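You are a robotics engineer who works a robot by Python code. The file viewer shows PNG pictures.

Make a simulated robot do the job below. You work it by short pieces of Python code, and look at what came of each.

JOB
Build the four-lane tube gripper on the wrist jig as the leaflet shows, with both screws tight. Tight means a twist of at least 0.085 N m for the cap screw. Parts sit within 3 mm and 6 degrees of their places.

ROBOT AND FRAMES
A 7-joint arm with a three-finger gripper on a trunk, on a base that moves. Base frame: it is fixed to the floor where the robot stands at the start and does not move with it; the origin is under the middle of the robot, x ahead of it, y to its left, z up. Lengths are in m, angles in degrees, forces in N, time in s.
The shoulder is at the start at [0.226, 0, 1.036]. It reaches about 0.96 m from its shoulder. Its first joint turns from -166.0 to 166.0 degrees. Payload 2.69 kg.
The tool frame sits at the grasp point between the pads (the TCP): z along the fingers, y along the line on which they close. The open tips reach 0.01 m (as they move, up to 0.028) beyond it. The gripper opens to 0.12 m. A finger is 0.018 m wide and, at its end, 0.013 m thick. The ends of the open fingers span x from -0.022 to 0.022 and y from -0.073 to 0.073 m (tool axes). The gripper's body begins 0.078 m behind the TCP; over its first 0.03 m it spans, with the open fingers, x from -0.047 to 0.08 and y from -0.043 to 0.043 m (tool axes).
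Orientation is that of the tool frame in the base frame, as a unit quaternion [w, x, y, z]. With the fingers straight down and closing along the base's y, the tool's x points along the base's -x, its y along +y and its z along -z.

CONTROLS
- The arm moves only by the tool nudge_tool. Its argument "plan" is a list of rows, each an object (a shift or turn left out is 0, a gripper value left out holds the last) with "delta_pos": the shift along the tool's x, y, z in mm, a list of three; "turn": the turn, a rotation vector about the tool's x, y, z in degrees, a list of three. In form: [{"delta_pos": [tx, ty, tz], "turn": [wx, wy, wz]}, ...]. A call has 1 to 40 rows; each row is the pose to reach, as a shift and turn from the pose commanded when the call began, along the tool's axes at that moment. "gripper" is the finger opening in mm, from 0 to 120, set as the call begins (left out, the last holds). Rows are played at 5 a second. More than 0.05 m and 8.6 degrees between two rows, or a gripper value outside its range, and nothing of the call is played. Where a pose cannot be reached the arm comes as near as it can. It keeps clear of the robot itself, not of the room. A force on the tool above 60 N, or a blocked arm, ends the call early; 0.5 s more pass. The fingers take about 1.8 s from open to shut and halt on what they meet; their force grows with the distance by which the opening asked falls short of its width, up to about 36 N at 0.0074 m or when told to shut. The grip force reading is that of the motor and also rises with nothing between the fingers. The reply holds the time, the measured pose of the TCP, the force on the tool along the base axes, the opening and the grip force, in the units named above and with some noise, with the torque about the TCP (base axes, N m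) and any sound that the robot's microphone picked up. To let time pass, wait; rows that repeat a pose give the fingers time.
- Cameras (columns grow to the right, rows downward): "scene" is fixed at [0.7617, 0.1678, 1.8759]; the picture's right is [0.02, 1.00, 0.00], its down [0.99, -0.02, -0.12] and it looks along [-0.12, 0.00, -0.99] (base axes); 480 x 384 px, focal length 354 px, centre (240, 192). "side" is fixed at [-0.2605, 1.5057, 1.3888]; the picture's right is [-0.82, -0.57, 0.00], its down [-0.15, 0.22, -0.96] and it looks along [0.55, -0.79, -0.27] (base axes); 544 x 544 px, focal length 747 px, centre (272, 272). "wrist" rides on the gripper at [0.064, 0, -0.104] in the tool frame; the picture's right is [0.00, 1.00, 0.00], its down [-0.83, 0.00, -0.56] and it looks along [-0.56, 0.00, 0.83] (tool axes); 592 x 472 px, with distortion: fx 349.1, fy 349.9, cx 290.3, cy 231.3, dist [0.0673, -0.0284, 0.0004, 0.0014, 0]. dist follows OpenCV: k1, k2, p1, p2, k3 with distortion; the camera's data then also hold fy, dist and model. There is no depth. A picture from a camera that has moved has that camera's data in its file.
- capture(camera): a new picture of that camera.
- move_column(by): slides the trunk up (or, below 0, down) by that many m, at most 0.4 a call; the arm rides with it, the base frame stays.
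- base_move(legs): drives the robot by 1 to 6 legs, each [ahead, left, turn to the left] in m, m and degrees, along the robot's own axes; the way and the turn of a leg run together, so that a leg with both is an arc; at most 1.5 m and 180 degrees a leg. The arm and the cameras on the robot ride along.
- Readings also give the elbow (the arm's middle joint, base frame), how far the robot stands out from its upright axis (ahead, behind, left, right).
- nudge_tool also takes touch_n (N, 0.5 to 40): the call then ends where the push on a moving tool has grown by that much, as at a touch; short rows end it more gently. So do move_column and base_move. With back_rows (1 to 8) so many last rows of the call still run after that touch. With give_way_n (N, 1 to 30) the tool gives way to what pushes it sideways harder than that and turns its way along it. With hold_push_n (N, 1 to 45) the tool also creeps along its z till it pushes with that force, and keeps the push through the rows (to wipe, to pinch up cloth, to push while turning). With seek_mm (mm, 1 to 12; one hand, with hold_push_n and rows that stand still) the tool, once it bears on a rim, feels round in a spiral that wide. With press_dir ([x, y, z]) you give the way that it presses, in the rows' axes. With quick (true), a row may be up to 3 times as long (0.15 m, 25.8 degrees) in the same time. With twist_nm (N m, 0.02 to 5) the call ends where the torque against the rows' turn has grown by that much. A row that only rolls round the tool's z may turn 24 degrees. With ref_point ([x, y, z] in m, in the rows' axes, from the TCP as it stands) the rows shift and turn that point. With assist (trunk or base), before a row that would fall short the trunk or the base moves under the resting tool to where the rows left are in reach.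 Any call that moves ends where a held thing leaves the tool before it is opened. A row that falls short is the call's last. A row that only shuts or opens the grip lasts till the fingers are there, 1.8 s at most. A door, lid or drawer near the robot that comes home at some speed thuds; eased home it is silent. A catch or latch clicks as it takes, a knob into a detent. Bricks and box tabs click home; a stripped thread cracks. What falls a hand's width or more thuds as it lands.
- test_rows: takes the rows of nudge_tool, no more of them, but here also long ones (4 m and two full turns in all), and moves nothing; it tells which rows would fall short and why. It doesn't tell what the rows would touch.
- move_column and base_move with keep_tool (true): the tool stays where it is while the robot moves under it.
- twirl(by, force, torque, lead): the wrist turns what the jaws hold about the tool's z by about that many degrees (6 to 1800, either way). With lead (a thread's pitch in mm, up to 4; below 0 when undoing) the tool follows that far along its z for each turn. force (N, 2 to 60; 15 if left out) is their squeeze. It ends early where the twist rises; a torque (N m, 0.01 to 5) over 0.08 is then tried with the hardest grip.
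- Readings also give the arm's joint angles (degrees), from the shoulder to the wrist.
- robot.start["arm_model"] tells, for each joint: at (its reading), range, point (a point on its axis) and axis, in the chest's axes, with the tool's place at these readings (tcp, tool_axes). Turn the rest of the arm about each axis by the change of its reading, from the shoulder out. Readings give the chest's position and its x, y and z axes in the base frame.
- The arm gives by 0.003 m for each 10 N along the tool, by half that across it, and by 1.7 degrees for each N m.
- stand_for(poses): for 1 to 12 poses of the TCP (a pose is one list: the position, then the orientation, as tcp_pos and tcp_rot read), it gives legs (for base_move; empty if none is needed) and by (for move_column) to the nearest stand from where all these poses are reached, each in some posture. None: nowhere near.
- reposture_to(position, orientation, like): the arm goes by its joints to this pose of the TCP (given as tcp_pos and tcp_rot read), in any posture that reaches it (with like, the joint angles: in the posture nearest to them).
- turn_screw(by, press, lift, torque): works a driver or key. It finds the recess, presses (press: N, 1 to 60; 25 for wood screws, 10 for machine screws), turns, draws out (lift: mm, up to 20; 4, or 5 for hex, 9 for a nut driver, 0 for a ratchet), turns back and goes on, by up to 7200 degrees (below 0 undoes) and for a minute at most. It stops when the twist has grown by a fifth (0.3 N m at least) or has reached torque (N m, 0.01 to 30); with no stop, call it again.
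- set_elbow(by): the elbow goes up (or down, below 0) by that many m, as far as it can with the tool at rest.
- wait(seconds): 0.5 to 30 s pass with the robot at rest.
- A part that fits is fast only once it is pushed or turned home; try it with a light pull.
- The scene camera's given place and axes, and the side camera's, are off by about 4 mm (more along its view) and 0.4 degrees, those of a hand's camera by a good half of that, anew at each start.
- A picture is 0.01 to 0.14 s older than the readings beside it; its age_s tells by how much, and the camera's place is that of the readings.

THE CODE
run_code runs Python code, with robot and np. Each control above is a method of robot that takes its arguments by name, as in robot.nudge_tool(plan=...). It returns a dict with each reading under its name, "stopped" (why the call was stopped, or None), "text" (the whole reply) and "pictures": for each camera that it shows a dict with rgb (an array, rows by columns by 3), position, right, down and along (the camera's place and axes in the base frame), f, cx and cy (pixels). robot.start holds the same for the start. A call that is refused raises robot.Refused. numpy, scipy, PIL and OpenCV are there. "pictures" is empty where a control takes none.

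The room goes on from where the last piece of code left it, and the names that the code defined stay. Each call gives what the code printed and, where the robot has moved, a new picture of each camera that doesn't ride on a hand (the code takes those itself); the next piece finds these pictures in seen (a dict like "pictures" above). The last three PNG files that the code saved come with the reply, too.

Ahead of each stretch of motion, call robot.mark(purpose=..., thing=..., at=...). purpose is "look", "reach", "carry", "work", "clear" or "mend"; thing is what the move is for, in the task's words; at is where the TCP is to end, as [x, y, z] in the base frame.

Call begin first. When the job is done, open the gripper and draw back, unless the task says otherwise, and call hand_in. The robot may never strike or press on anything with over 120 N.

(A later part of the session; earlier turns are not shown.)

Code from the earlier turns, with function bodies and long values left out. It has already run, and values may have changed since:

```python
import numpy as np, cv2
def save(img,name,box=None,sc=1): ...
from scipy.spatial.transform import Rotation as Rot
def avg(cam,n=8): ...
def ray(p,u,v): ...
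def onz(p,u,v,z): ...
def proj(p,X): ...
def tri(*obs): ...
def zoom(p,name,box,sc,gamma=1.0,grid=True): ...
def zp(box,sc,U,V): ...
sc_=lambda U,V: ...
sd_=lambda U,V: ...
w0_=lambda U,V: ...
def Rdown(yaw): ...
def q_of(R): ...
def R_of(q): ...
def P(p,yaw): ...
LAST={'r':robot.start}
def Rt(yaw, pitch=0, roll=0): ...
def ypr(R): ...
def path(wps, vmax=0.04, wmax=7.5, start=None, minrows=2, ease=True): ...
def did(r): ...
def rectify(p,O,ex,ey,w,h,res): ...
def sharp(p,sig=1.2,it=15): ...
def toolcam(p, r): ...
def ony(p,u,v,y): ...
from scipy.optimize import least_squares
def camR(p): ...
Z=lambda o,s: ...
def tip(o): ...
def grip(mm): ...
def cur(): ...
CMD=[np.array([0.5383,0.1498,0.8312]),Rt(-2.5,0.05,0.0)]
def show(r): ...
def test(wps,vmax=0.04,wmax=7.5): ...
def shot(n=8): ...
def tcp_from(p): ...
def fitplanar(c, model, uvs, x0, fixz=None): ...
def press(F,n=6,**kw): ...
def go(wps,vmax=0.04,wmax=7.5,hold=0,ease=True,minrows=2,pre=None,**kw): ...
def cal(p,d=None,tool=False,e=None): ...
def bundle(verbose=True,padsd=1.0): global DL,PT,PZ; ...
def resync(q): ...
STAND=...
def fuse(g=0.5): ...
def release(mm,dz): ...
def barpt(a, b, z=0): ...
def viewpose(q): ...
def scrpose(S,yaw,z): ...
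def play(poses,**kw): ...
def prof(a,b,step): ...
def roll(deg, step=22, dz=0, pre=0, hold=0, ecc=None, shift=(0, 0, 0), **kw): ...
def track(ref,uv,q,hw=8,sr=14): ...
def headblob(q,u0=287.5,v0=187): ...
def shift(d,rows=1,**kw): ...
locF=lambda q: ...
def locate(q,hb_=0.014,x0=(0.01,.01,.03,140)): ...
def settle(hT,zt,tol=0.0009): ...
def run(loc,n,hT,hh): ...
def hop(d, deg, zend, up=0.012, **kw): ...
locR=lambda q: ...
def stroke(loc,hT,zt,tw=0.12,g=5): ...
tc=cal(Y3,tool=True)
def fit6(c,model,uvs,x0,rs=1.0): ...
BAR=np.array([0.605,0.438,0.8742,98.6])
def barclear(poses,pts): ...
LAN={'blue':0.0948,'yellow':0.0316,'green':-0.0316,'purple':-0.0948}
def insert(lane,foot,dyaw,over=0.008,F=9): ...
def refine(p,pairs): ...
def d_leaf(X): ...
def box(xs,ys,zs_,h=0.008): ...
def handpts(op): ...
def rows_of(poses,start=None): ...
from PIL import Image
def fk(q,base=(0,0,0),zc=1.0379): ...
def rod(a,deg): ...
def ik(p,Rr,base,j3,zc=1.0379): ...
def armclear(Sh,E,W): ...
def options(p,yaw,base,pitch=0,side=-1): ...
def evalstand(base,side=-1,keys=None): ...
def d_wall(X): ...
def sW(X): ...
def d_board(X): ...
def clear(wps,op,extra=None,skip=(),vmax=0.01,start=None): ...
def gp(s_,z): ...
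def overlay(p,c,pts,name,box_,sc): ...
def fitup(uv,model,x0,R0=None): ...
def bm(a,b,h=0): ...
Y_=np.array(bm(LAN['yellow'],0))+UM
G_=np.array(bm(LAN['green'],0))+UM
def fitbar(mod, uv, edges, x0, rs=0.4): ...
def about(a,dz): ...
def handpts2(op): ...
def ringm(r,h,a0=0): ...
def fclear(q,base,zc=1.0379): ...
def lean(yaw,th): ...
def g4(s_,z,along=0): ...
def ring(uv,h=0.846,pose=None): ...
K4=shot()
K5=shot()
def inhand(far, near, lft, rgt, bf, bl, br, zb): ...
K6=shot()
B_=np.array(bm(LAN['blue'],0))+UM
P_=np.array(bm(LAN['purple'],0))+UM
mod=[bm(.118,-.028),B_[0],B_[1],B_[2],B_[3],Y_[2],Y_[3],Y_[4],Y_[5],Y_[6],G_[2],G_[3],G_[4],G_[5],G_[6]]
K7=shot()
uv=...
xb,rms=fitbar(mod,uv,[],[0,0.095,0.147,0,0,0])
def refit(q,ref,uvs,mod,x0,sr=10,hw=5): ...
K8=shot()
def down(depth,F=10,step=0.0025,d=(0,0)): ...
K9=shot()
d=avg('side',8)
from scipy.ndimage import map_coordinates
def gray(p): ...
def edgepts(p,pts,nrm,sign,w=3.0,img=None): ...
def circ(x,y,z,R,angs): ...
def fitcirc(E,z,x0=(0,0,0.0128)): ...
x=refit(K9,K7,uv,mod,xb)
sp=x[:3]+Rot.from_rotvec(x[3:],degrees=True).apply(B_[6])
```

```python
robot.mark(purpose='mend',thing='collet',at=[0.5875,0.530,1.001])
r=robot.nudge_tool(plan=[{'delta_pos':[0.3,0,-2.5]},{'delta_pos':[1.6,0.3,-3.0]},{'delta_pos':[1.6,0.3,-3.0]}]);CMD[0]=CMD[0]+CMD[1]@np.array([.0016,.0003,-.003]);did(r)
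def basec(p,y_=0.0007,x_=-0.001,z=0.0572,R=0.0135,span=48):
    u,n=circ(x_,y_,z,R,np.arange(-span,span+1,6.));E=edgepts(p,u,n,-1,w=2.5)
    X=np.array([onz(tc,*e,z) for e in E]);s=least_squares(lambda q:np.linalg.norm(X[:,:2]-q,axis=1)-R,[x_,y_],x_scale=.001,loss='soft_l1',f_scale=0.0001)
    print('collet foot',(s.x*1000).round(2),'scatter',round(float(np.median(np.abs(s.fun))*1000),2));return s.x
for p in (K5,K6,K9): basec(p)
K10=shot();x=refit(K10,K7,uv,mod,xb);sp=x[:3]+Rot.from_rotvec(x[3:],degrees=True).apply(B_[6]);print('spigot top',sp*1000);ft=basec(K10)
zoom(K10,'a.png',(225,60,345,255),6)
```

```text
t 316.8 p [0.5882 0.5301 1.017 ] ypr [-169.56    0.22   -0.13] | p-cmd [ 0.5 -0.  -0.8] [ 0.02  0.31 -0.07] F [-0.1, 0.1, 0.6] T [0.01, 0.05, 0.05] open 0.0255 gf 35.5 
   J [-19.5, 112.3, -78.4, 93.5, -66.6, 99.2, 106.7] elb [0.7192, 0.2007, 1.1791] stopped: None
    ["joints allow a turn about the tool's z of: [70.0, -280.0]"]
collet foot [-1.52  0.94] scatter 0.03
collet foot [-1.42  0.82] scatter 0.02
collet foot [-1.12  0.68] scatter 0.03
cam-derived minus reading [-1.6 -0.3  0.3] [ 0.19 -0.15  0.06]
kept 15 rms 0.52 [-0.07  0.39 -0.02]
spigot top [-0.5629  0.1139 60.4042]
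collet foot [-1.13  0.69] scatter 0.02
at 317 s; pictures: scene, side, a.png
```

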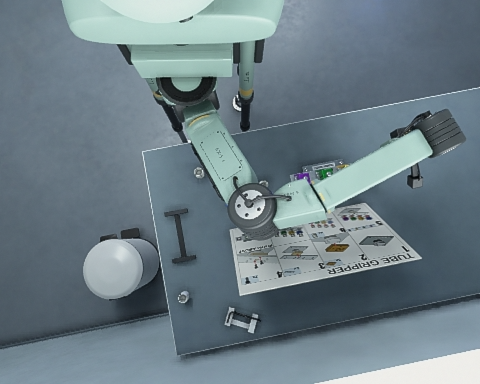

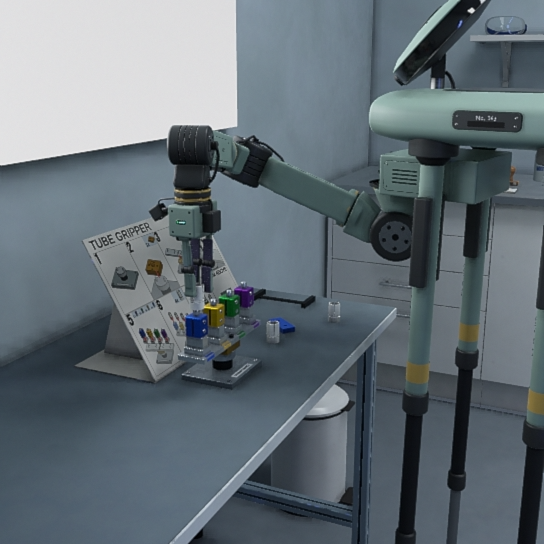

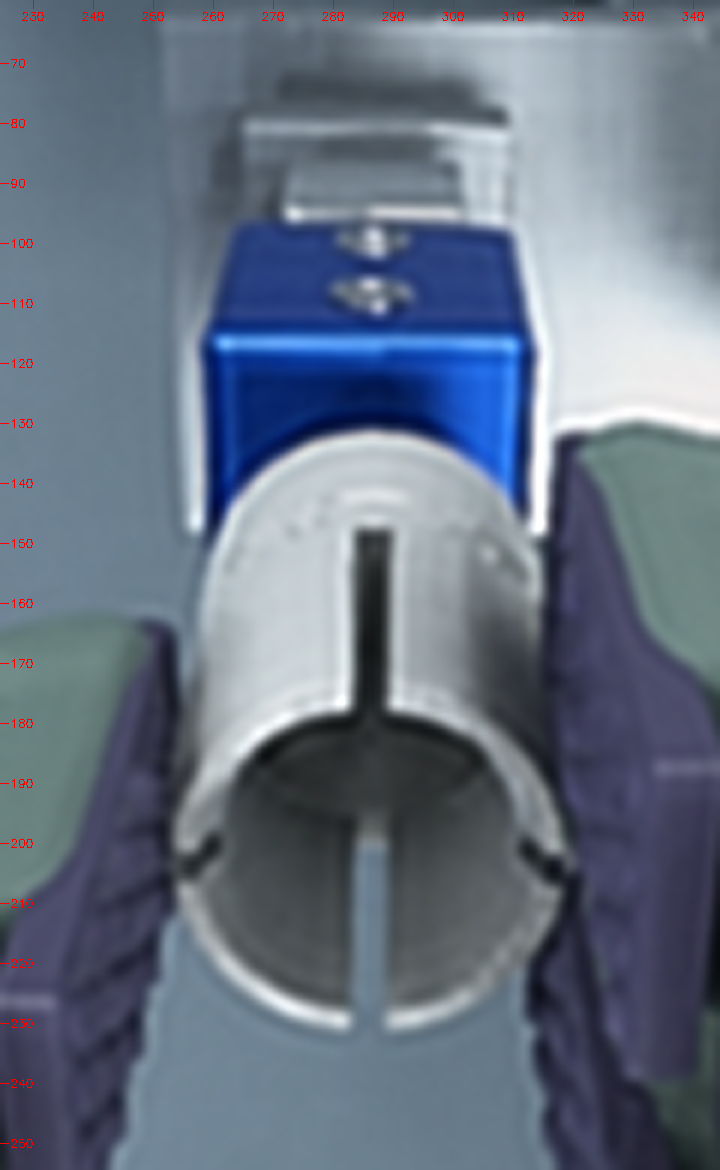

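```python
robot.mark(purpose='work',thing='collet',at=[0.5885,0.5305,1.003])
r=down(0.019,F=10,step=0.002,d=(0.00055,-0.0004))
K11=shot(); zoom(K11,'k11.png',(100,0,592,300),2.6)
d=avg('side',8); zoom(d,'sd.png',(165,260,275,390),8)
```

```text
went down 14.8 rows 10
t 319.6 p [0.5891 0.5303 1.003 ] ypr [-169.56    0.22   -0.13] | p-cmd [ 1.  -0.3  0. ] [ 0.02  0.31 -0.07] F [0.6, -0.6, 0.5] T [-0.02, 0.05, -0.01] open 0.0255 gf 34.8 
   J [-19.4, 111.4, -79.5, 94.4, -67.4, 97.9, 106.9] elb [0.7253, 0.2, 1.1771] stopped: stopped in row 10: the force on the tool changed by as much as was asked; the commanded pose now lies on the row's line, as far along as the tool got
    ["joints allow a turn about the tool's z of: [70.0, -280.0]", 'heard: snap', "stopped in row 10: the force on the tool changed by as much as was asked; the commanded pose now lies on the row's line, as far along as the tool got"]
cam-derived minus reading [-2.1  0.6 -0. ] [ 0.17 -0.08  0.13]
at 320 s; pictures: scene, side, k11.png, sd.png
```

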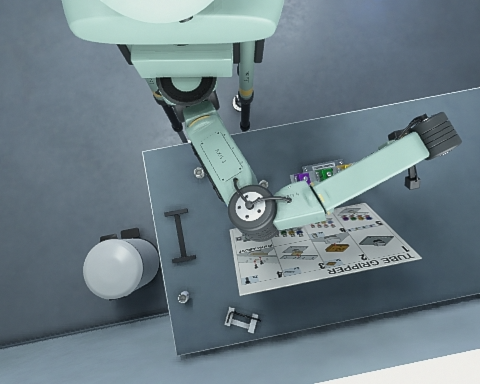

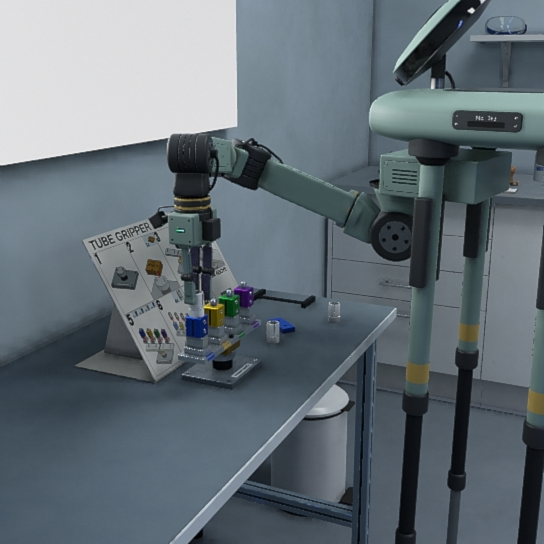

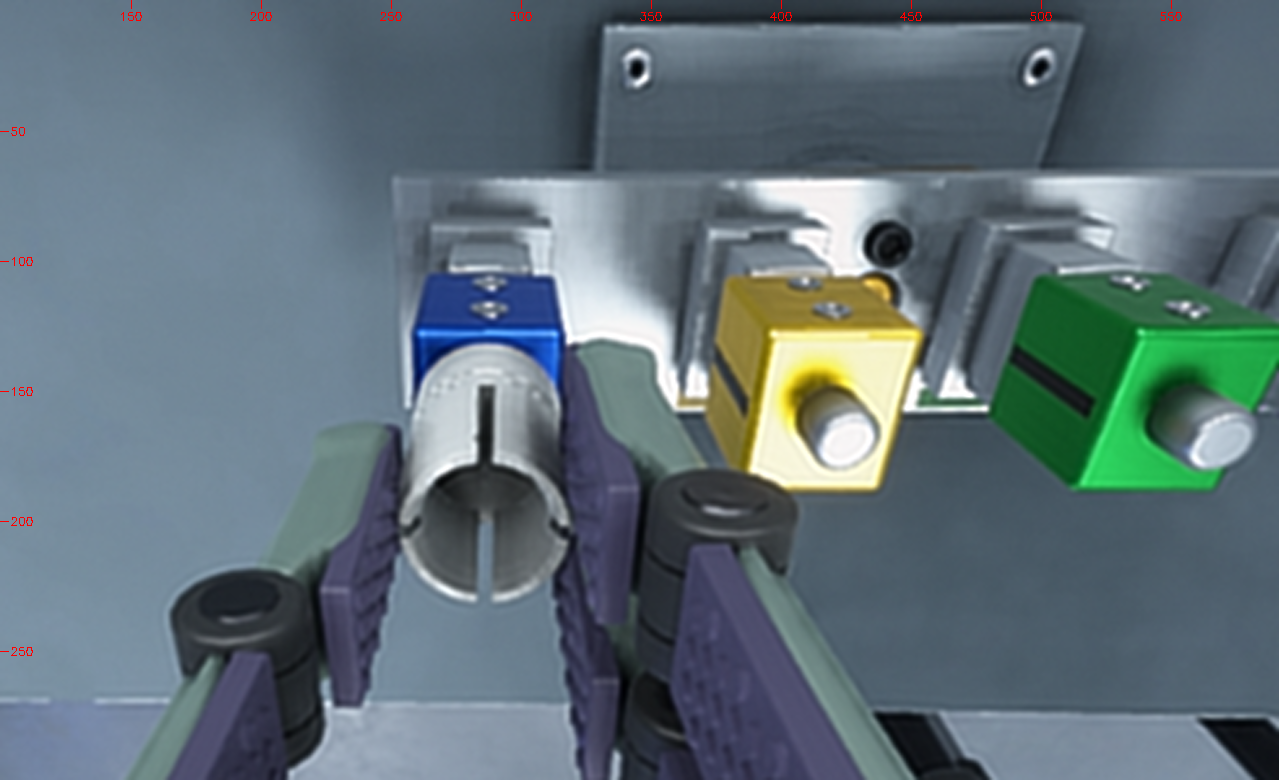

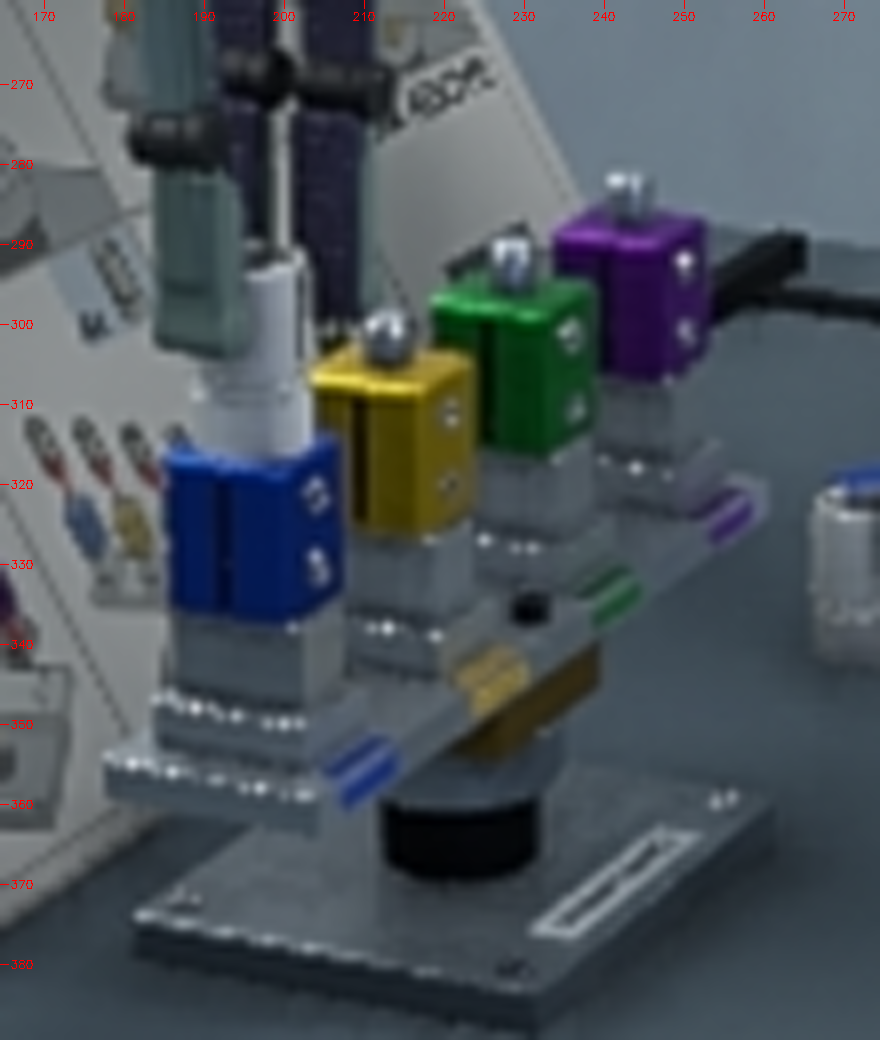

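```python
def refit2(q,ref,uvs,mod,x0,xref,sr=5,hw=5):
    # track from a reference picture, starting where the guess x0 puts the points
    pr=lambda x:proj(tc,x[:3]+Rot.from_rotvec(x[3:],degrees=True).apply(np.array(mod)))
    sh=pr(x0)-pr(xref);a=np.asarray(ref['rgb'],np.float32);b=np.asarray(q['rgb'],np.float32);M=[];U_=[]
    for m,u,s_ in zip(mod,uvs,sh):
        g=u+s_
        if not(8<g[0]<584): continue
        T=cv2.getRectSubPix(a,(2*hw+1,)*2,(float(u[0]),float(u[1])));I=cv2.getRectSubPix(b,(2*(hw+sr)+1,)*2,(float(g[0]),float(g[1])))
        m_=cv2.matchTemplate(I,T,cv2.TM_CCOEFF_NORMED);j,i=np.unravel_index(np.argmax(m_[1:-1,1:-1]),(2*sr-1,)*2);i+=1;j+=1
        f=lambda l,c,r_:0.5*(l-r_)/(l-2*c+r_)
        if m_[j,i]>0.8: M.append(m);U_.append(g+[i-sr+f(*m_[j,i-1:i+2]),j-sr+f(*m_[j-1:j+2,i])])
    x,rms=fit6(tc,M,U_,x0,rs=0.4);print('kept',len(M),'rms',round(rms,2),x[3:].round(2));return x
x0=xb.copy();x0[:3]=[-0.001,0.0957,0.129]
x=refit2(K11,K7,uv,mod,x0,xb);Rx=Rot.from_rotvec(x[3:],degrees=True);print('body top centre',(x[:3]+Rx.apply(np.array(bm(LAN['blue'],0,0.0715))))*1000);basec(K11)
zf=Z((100,0),2.6);A_=onz(tc,*zf(637,67),0.192);B2_=onz(tc,*zf(1040,66),0.192);e_=B2_-A_;print('jig angle',np.degrees(np.arctan2(-e_[0],e_[1])).round(2),np.linalg.norm(e_))
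robot.mark(purpose='clear',thing='collet',at=[0.588,0.53,1.045])
r=grip(44); fuse(0.5)
STAND['cblue']=(0.5875,0.5308,0.992);STAND.pop('blue')
p0=CMD[0].copy();C3=np.array([0.9407,0.0064,0])
w3=[(p0+[0,0,0.035],LAST['yaw']),((0.63,0.42,1.04),-167),((0.73,0.18,1.01),-160),((0.85,0.035,0.975),-153),(C3+[-0.008,0,0.92],-149.3),(C3+[0,0,0.884],-148.8)]
ok=test(w3,vmax=0.035);clear(w3,0.044,skip=('cblue',))
```

```text
kept 12 rms 0.44 [-0.12  0.38 -0.16]
body top centre [-1.4318  0.8971 58.3134]
collet foot [-1.23  0.73] scatter 0.04
jig angle 0.27 0.11041002963166782
t 320.4 p [0.5892 0.5312 1.0046] ypr [-169.56    0.33   -0.15] | p-cmd [1.1 0.6 1.6] [ 0.02  0.42 -0.08] F [0.2, 0.2, 0.6] T [0.01, -0.01, 0.01] open 0.0444 gf 0.0 
   J [-19.4, 111.5, -79.5, 94.4, -67.3, 98.0, 106.9] elb [0.7253, 0.2, 1.1771] stopped: None
    ['mean force: [0.31, 0.05, 0.14]', "joints allow a turn about the tool's z of: [70.0, -280.0]"]
fused by [-0.1  0.1  0.8] -> [0.588  0.5308 1.0038] [-169.56    0.     -0.06]
24 rows: every row is in reach
{'leaf': 0.052, 'board': 0.102, 'zmin': 0.856, 'yellow': 0.023, 'purple': 0.048, 'green': 0.052, 'c3': 0.012} leaf at [0.79  0.09  0.994] [ 0.086 -0.013 -0.096] board at [0.935 0.006 0.913] [ 0.05   0.013 -0.26 ]
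at 320 s; pictures: scene, side
```

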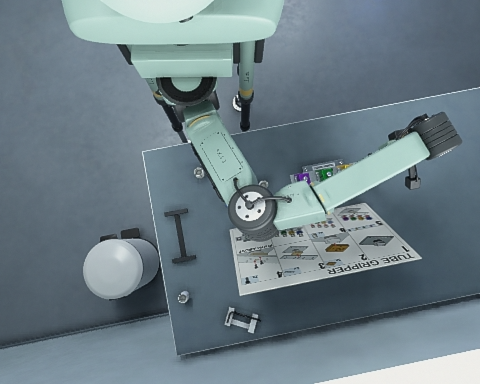

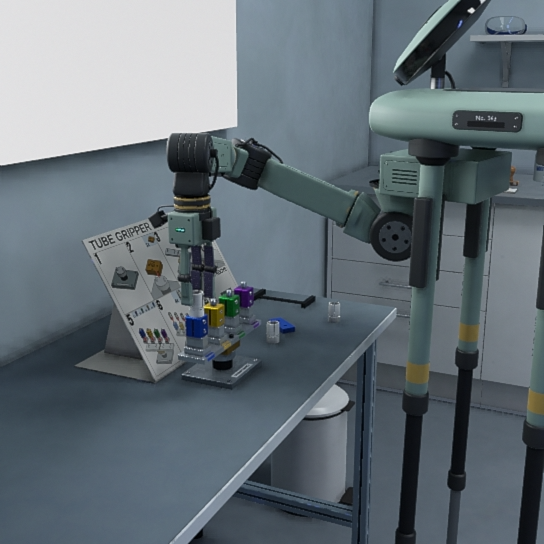

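```python
robot.mark(purpose='reach',thing='collet',at=[0.9407,0.0064,0.856])
r=go(w3,vmax=0.035); fuse(0.5)
L1=shot(); zoom(L1,'l1.png',(240,100,330,215),10,gamma=0.8)
```

```text
t 325.6 p [0.9407 0.006  0.8821] ypr [-149.04   -0.11    0.03] | p-cmd [ 0.  -0.4 -1.9] [-0.24 -0.11  0.03] F [0.5, -0.1, 0.2] T [0.02, -0.01, -0.01] open 0.0444 gf 0.1 
   J [55.1, 97.9, -85.0, 97.3, -81.4, 93.7, 11.9] elb [0.6539, -0.2114, 1.0883] stopped: None
    ["joints allow a turn about the tool's z of: [170.0, -180.0]"]
fused by [-0.4 -0.2 -0.9] -> [0.9403 0.0062 0.8831] [-148.84   -0.04   -0.01]
cam-derived minus reading [-1.7  0.2  0.1] [ 0.16 -0.12 -0.15]
at 326 s; pictures: scene, side, l1.png
```

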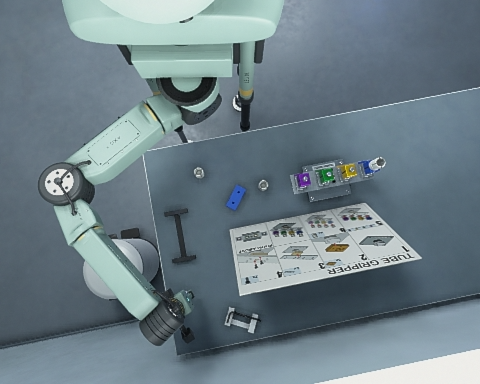

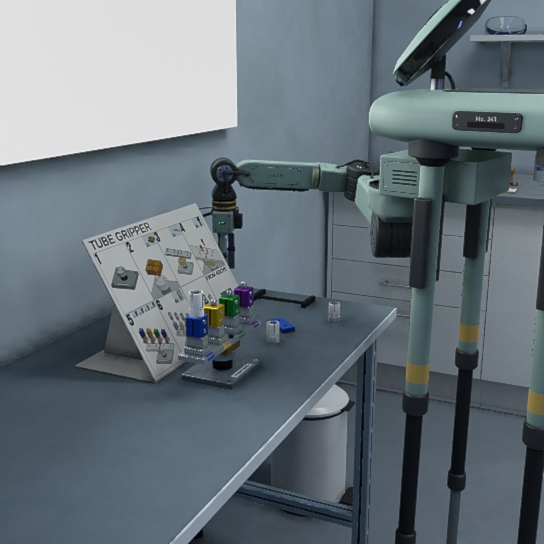

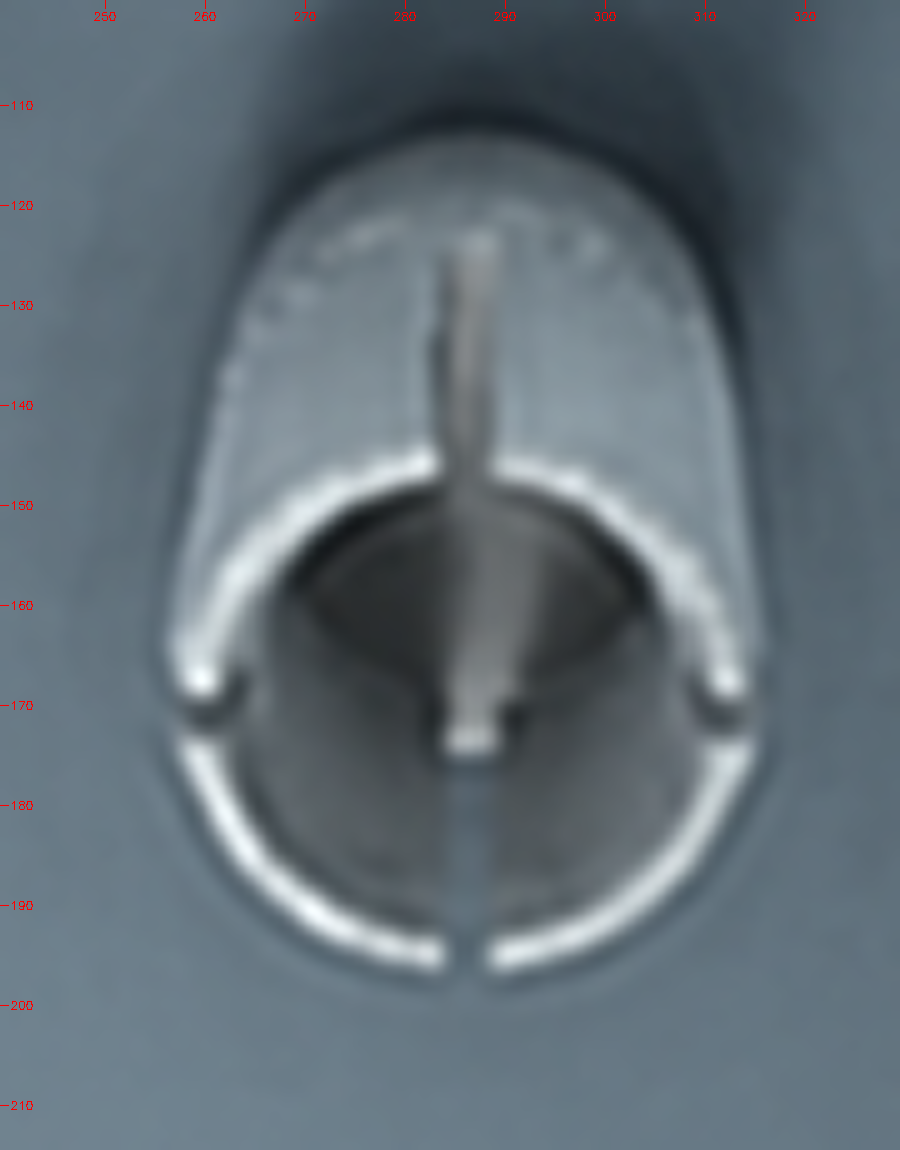

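```python
z_=Z((240,100),10)
C_,an=ring([z_(466,465),z_(730,717),z_(468,955),z_(200,713)],h=0.8442)
r=go([(np.r_[C_[:2],0.8555],an-180)],vmax=0.012,ease=False,minrows=3)
assert not r['stopped']
L2=shot()
def outline(p,x_,y_,dz=0):
    for it in range(2):
        u,n=circ(x_,y_,0.0572+dz,0.0135,np.arange(-66,67,6.));E=edgepts(p,u,n,-1)
        u,n=circ(x_,y_,0.0132+dz,0.0126,np.r_[np.arange(105,170,6.),np.arange(192,256,6.)]);E2=edgepts(p,u,n,-1)
        b,sb=fitcirc(E,0.0572+dz);t,st=fitcirc(E2,0.0132+dz);x_,y_=t[:2]/1000
    print('base',b,sb,'rim',t,st);return E,E2
outline(K4,-0.0015,-0.0003);E,E2=outline(L2,0,0)
a=zoom(L2,'a.png',(235,115,335,245),8)
for q in np.vstack([E,E2]): cv2.circle(a,(int((q[0]-235+.5)*8),int((q[1]-115+.5)*8)),2,(255,0,0),-1)
Image.fromarray(a).save('a.png')
b,_=fitcirc(E2,0.0132);assert abs(b[0])<3 and abs(b[1])<3
r=grip(18)
L3=shot(); zoom(L3,'l3.png',(225,105,345,255),7,gamma=0.8);basec(L3,x_=b[0]/1000)
```

```text
centre [0.941  0.0061 0.8442] r [0.0115 0.0117 0.0117 0.0118] slots 31.3
t 326.6 p [0.94   0.0067 0.8552] ypr [-149.04   -0.11    0.03] | p-cmd [-1.   0.6 -0.3] [-0.33 -0.11  0.03] F [-0.4, 0.4, -0.5] T [0.02, 0.04, -0.01] open 0.0444 gf 0.0 
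   J [55.4, 96.1, -87.2, 98.4, -83.4, 91.6, 12.3] elb [0.6531, -0.2178, 1.075] stopped: None
    ["joints allow a turn about the tool's z of: [170.0, -180.0]"]
cam-derived minus reading [-1.5 -1.6  1.1] [ 0.19 -0.13 -0.24]
base [-1.58 -0.25 13.48] 0.05 rim [-1.5  -0.32 12.58] 0.03
base [ 1.28  1.29 13.24] 0.07 rim [ 1.43  1.13 12.4 ] 0.03
t 327.9 p [0.94   0.0067 0.8552] ypr [-148.57   -0.28   -0.16] | p-cmd [-1.   0.6 -0.3] [ 0.14 -0.28 -0.16] F [0.4, 1.0, 0.3] T [0.03, 0.01, -0.02] open 0.0261 gf 34.9 
   J [55.4, 96.1, -87.1, 98.4, -83.5, 91.7, 11.8] elb [0.6531, -0.2178, 1.075] stopped: None
    ['mean force: [0.06, -0.11, -0.09]', "joints allow a turn about the tool's z of: [170.0, -180.0]"]
cam-derived minus reading [-1.2 -1.5  1.2] [ 0.18 -0.04  0.05]
collet foot [0.96 0.69] scatter 0.05
at 328 s; pictures: scene, side, a.png, l3.png
```

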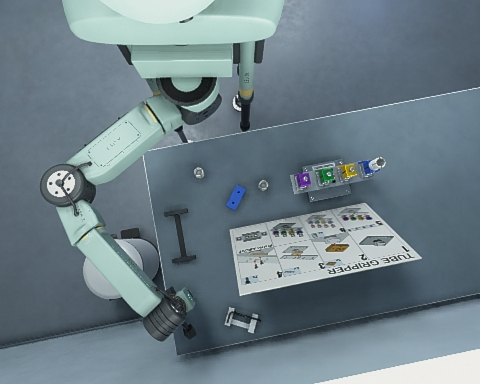

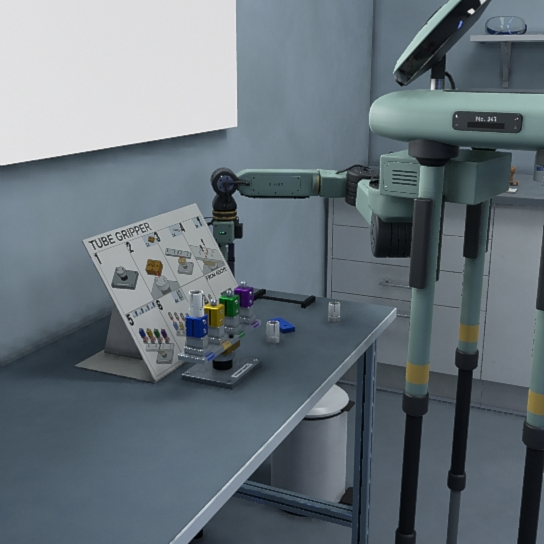

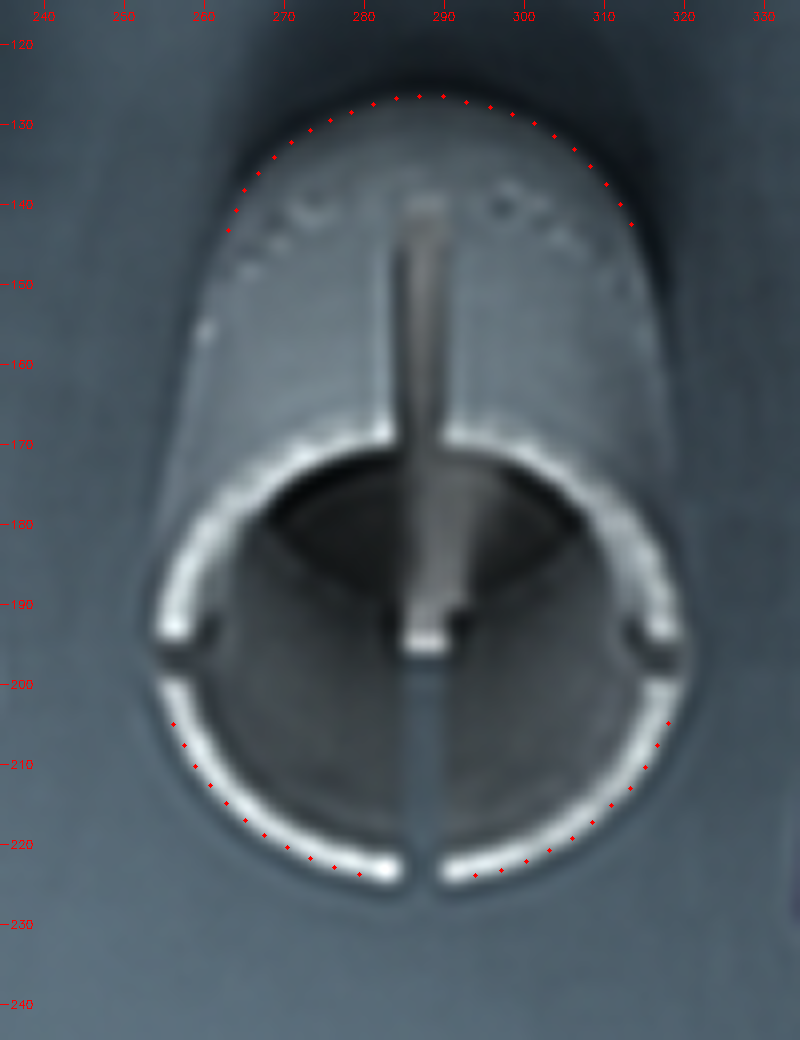

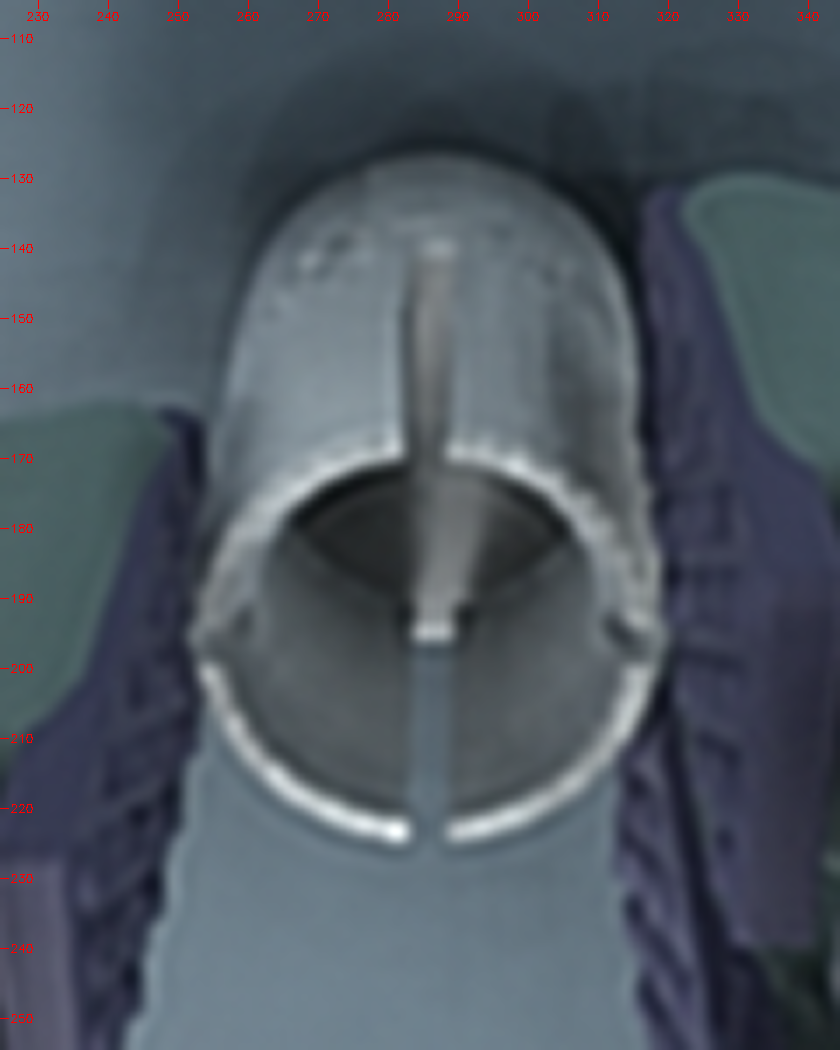

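```python
BAR[:]=[0.6042,0.4375,0.8737,100.4]
CP=np.array([(0.0135*np.cos(a),0.0135*np.sin(a),z) for a in np.arange(0,6.28,.5) for z in (0.02,0.04,0.059)])
p0=CMD[0].copy();y0=LAST['yaw'];pl=barpt(LAN['yellow'],0)-Rt(-169.6)@np.array([0.0005,0.0008,0]);pl[2]=1.021
wc=[(p0+[0,0,0.025],y0),((0.86,0.03,0.95),-152),((0.73,0.18,1.02),-160),((0.635,0.39,1.05),-167.5),(pl+[0.003,-0.006,0.018],-169.5),(pl,-169.6)]
ok=test(wc,vmax=0.035);clear(wc,0.026,extra=CP,skip=('c3',))
assert ok
robot.mark(purpose='carry',thing='collet',at=[float(pl[0]),float(pl[1]),1.004])
r=go(wc,vmax=0.035); fuse(0.5); STAND.pop('c3')
L4=shot(); zoom(L4,'a.png',(225,60,345,255),6);zoom(L4,'b.png',(350,60,592,220),5);zoom(L4,'c.png',(20,50,260,220),5)
```

```text
22 rows: every row is in reach
{'leaf': 0.048, 'board': 0.106, 'zmin': 0.8, 'yellow': 0.004, 'purple': 0.031, 'green': 0.029, 'cblue': 0.022} leaf at [0.774 0.114 1.   ] [ 0.013 -0.004  0.059] board at [0.936 0.007 0.896] [ 0.05   0.013 -0.26 ]
t 332.7 p [0.5982 0.4683 1.0237] ypr [-169.79    0.13    0.22] | p-cmd [ 0.3 -1.   2.7] [-0.19  0.13  0.22] F [0.2, 0.4, 0.3] T [0.0, -0.03, 0.03] open 0.0261 gf 35.3 
   J [-9.1, 113.3, -74.2, 103.8, -63.1, 98.6, 108.1] elb [0.7422, 0.141, 1.1941] stopped: None
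    ["joints allow a turn about the tool's z of: [70.0, -280.0]"]
fused by [-0.4 -0.1  2. ] -> [0.5974 0.4692 1.023 ] [-169.64    0.03    0.05]
cam-derived minus reading [-2.5  1.5 -1. ] [ 0.08  0.01 -0.07]
at 333 s; pictures: scene, side, a.png, b.png, c.png
```

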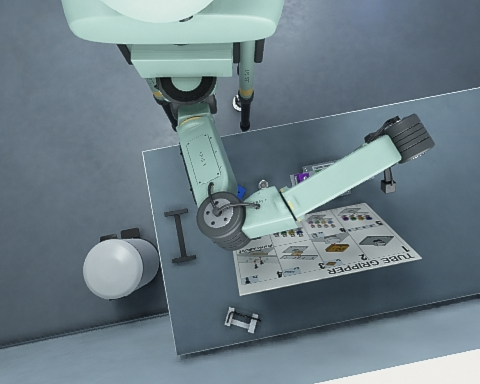

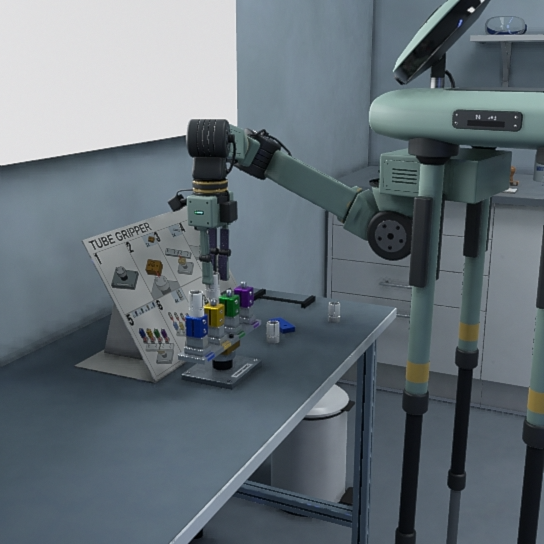

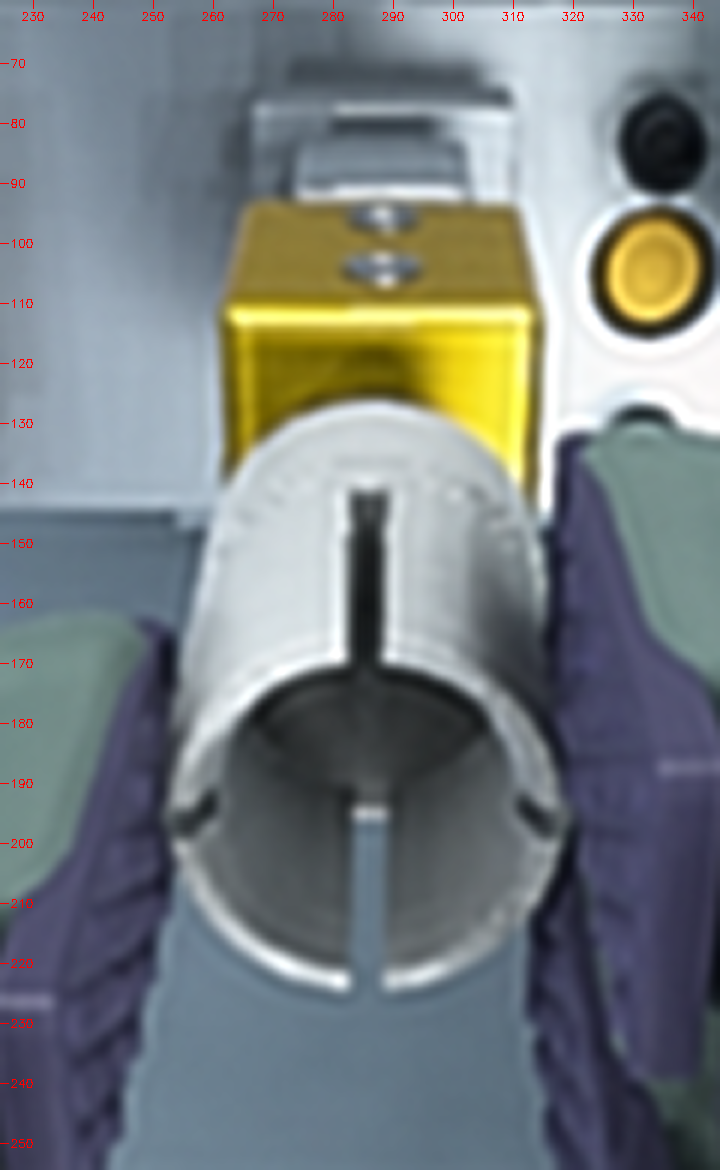

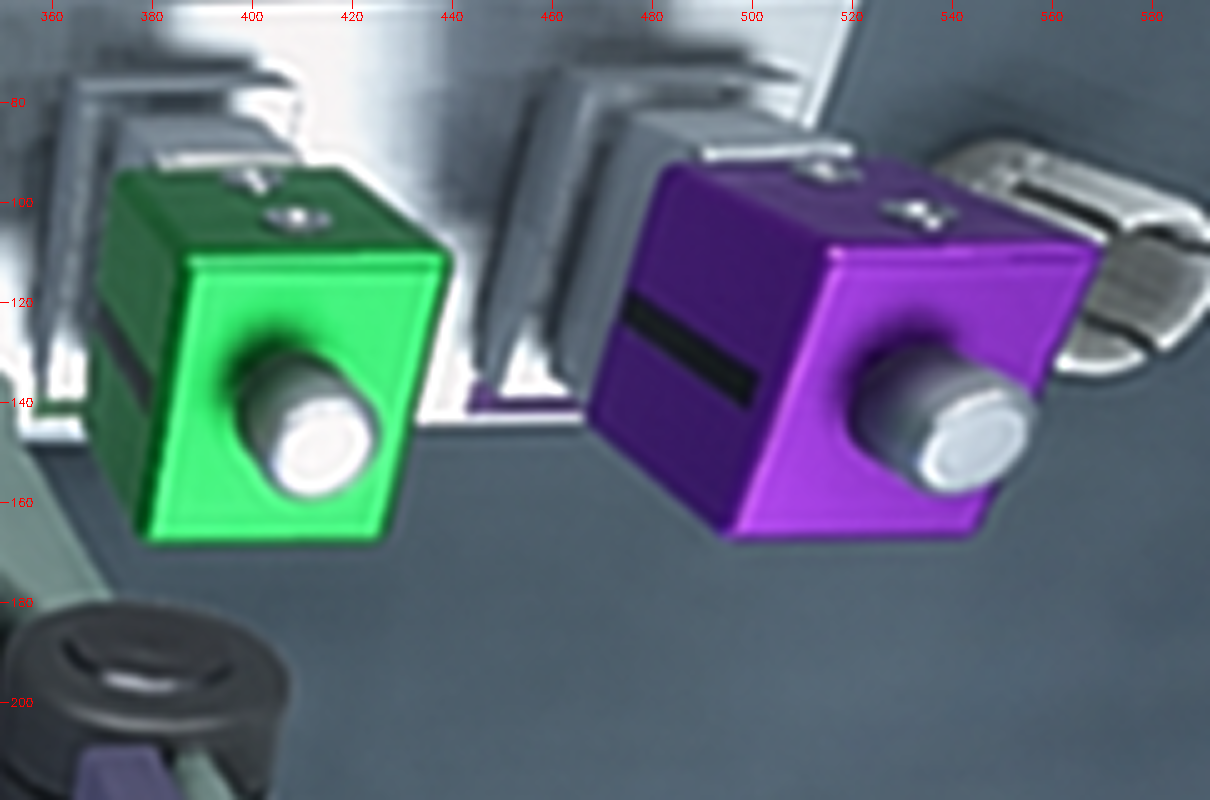

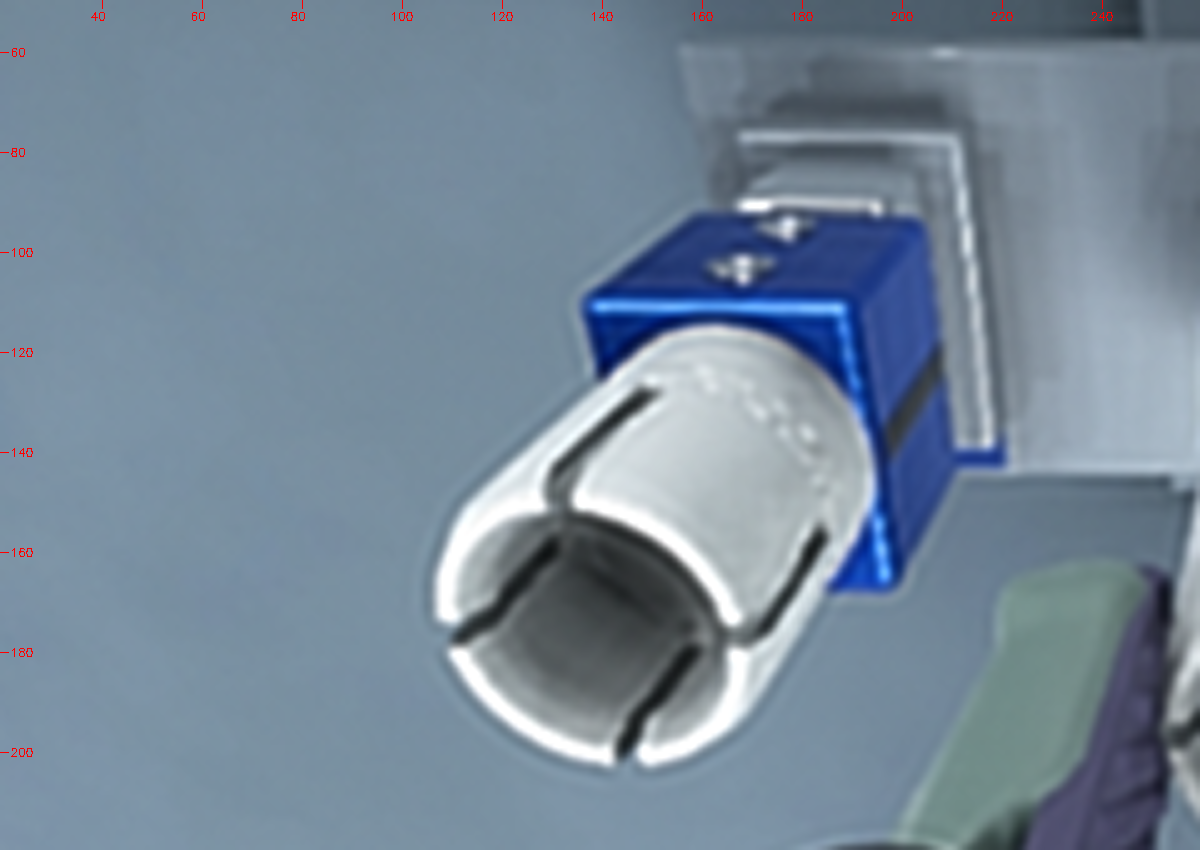

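```python
za_=Z((225,60),6);zb_=Z((350,60),5);zc_=Z((20,50),5)
mod=[Y_[0],Y_[1],Y_[2],Y_[3],G_[2],G_[3],G_[4],G_[5],G_[6],P_[2],P_[3],P_[4],P_[5],P_[6],bm(.118,-.028),B_[0],B_[1],B_[2],B_[3],B_[4]]
uv=[za_(251,106),za_(515,108),za_(221,311),za_(544,311),zb_(181,259),zb_(454,256),zb_(386,543),zb_(139,544),zb_(322,444),zb_(822,252),zb_(1103,246),zb_(975,537),zb_(720,543),zb_(973,443),zc_(680,47),zc_(737,135),zc_(962,138),zc_(583,303),zc_(852,306),zc_(897,591)]
xb,rms=fitbar(mod,uv,[],[0,0.032,0.149,0,0,0]);print(xb[:3]*1000,xb[3:],rms)
Rx=Rot.from_rotvec(xb[3:],degrees=True);sp=xb[:3]+Rx.apply(Y_[6]);print('spigot top',sp*1000)
ft=basec(L4,x_=0.001)
def rimfit(p,x_,y_=0.0007,z=0.0132):
    # rim's far outer edge and inner near edge, compared at one depth
    u,n=circ(x_,y_,z,0.0126,np.r_[np.arange(115,170,5.),np.arange(192,246,5.)]);E=edgepts(p,u,n,-1,w=2.5)
    u,n=circ(x_,y_,z,0.0106,np.r_[np.arange(-45,-10,5.),np.arange(15,46,5.)]);E2=edgepts(p,u,n,1,w=2.5)
    X=np.array([onz(tc,*e,z) for e in E]);X2=np.array([onz(tc,*e,z) for e in E2])
    s=least_squares(lambda q:np.r_[np.linalg.norm(X[:,:2]-q[:2],axis=1)-0.0126*q[2],np.linalg.norm(X2[:,:2]-q[:2],axis=1)-0.0106*q[2]],[x_,y_,1],x_scale=[.001,.001,.1],loss='soft_l1',f_scale=0.0001)
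    print('rim',(s.x[:2]*1000).round(2),'scale',s.x[2].round(4),'scatter',round(float(np.median(np.abs(s.fun))*1000),3));return s.x
a1=rimfit(K6,-0.0015);rimfit(K11,-0.0015);a2=rimfit(L4,0.0012)
print('deeper than the first by mm',(a1[2]/a2[2]-1)*117.2)
rimfit(K5,-0.0015);rimfit(L3,0.0012)
```

```text
[0.4, 0.4, 0.2, 0.2, 0.5, -0.3, -0.7, -0.2, 0.8, -0.6, 0.1, -0.6, -0.8, 0.3, -0.0, 0.4, -0.4, 0.9, 1.0, -0.8, 0.6, -0.3, -0.7, 0.7, -0.2, -0.1, -0.7, -0.1, 0.0, 0.1, 0.1, 0.1, -0.5, 0.1, 0.0, -0.3, -0.0, -0.2, 0.3, 0.7]
[  1.1259  32.6575 149.6537] [ 0.0874  0.5597 -0.311 ] 0.4786419983308657
spigot top [ 0.1417  1.1872 66.4104]
collet foot [1.17 0.73] scatter 0.06
rim [-1.1   0.75] scale 1.0177 scatter 0.069
rim [-1.23  0.78] scale 1.0146 scatter 0.046
rim [1.83 0.64] scale 1.007 scatter 0.044
deeper than the first by mm 1.2472198245446673
rim [-1.12  0.78] scale 1.0177 scatter 0.07
rim [1.79 0.54] scale 1.0065 scatter 0.051
at 333 s; pictures: none, as the robot has not moved
```

```python
robot.mark(purpose='work',thing='collet',at=[0.597,0.469,1.0045])
r=down(0.0235,F=10,step=0.0024,d=(-0.0004,0.0003))
L5=shot(); zoom(L5,'l5.png',(50,0,592,300),2.4)
d=avg('side',8); zoom(d,'sd.png',(165,260,275,390),8)
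```

```text
went down 18.2 rows 10
t 335.4 p [0.598  0.4693 1.0048] ypr [-169.79   -0.      0.  ] | p-cmd [0.9 0.5 0. ] [-0.15 -0.03 -0.05] F [1.1, -0.3, -1.3] T [0.01, -0.01, 0.0] open 0.0261 gf 34.8 
   J [-8.6, 112.3, -75.7, 105.9, -64.4, 96.6, 108.6] elb [0.7446, 0.1428, 1.1821] stopped: stopped in row 10: the force on the tool changed by as much as was asked; the commanded pose now lies on the row's line, as far along as the tool got
    ["joints allow a turn about the tool's z of: [70.0, -280.0]", 'heard: snap', "stopped in row 10: the force on the tool changed by as much as was asked; the commanded pose now lies on the row's line, as far along as the tool got"]
cam-derived minus reading [-1.4 -1.3 -0.9] [ 0.2  -0.09 -0.  ]
at 335 s; pictures: scene, side, l5.png, sd.png
```

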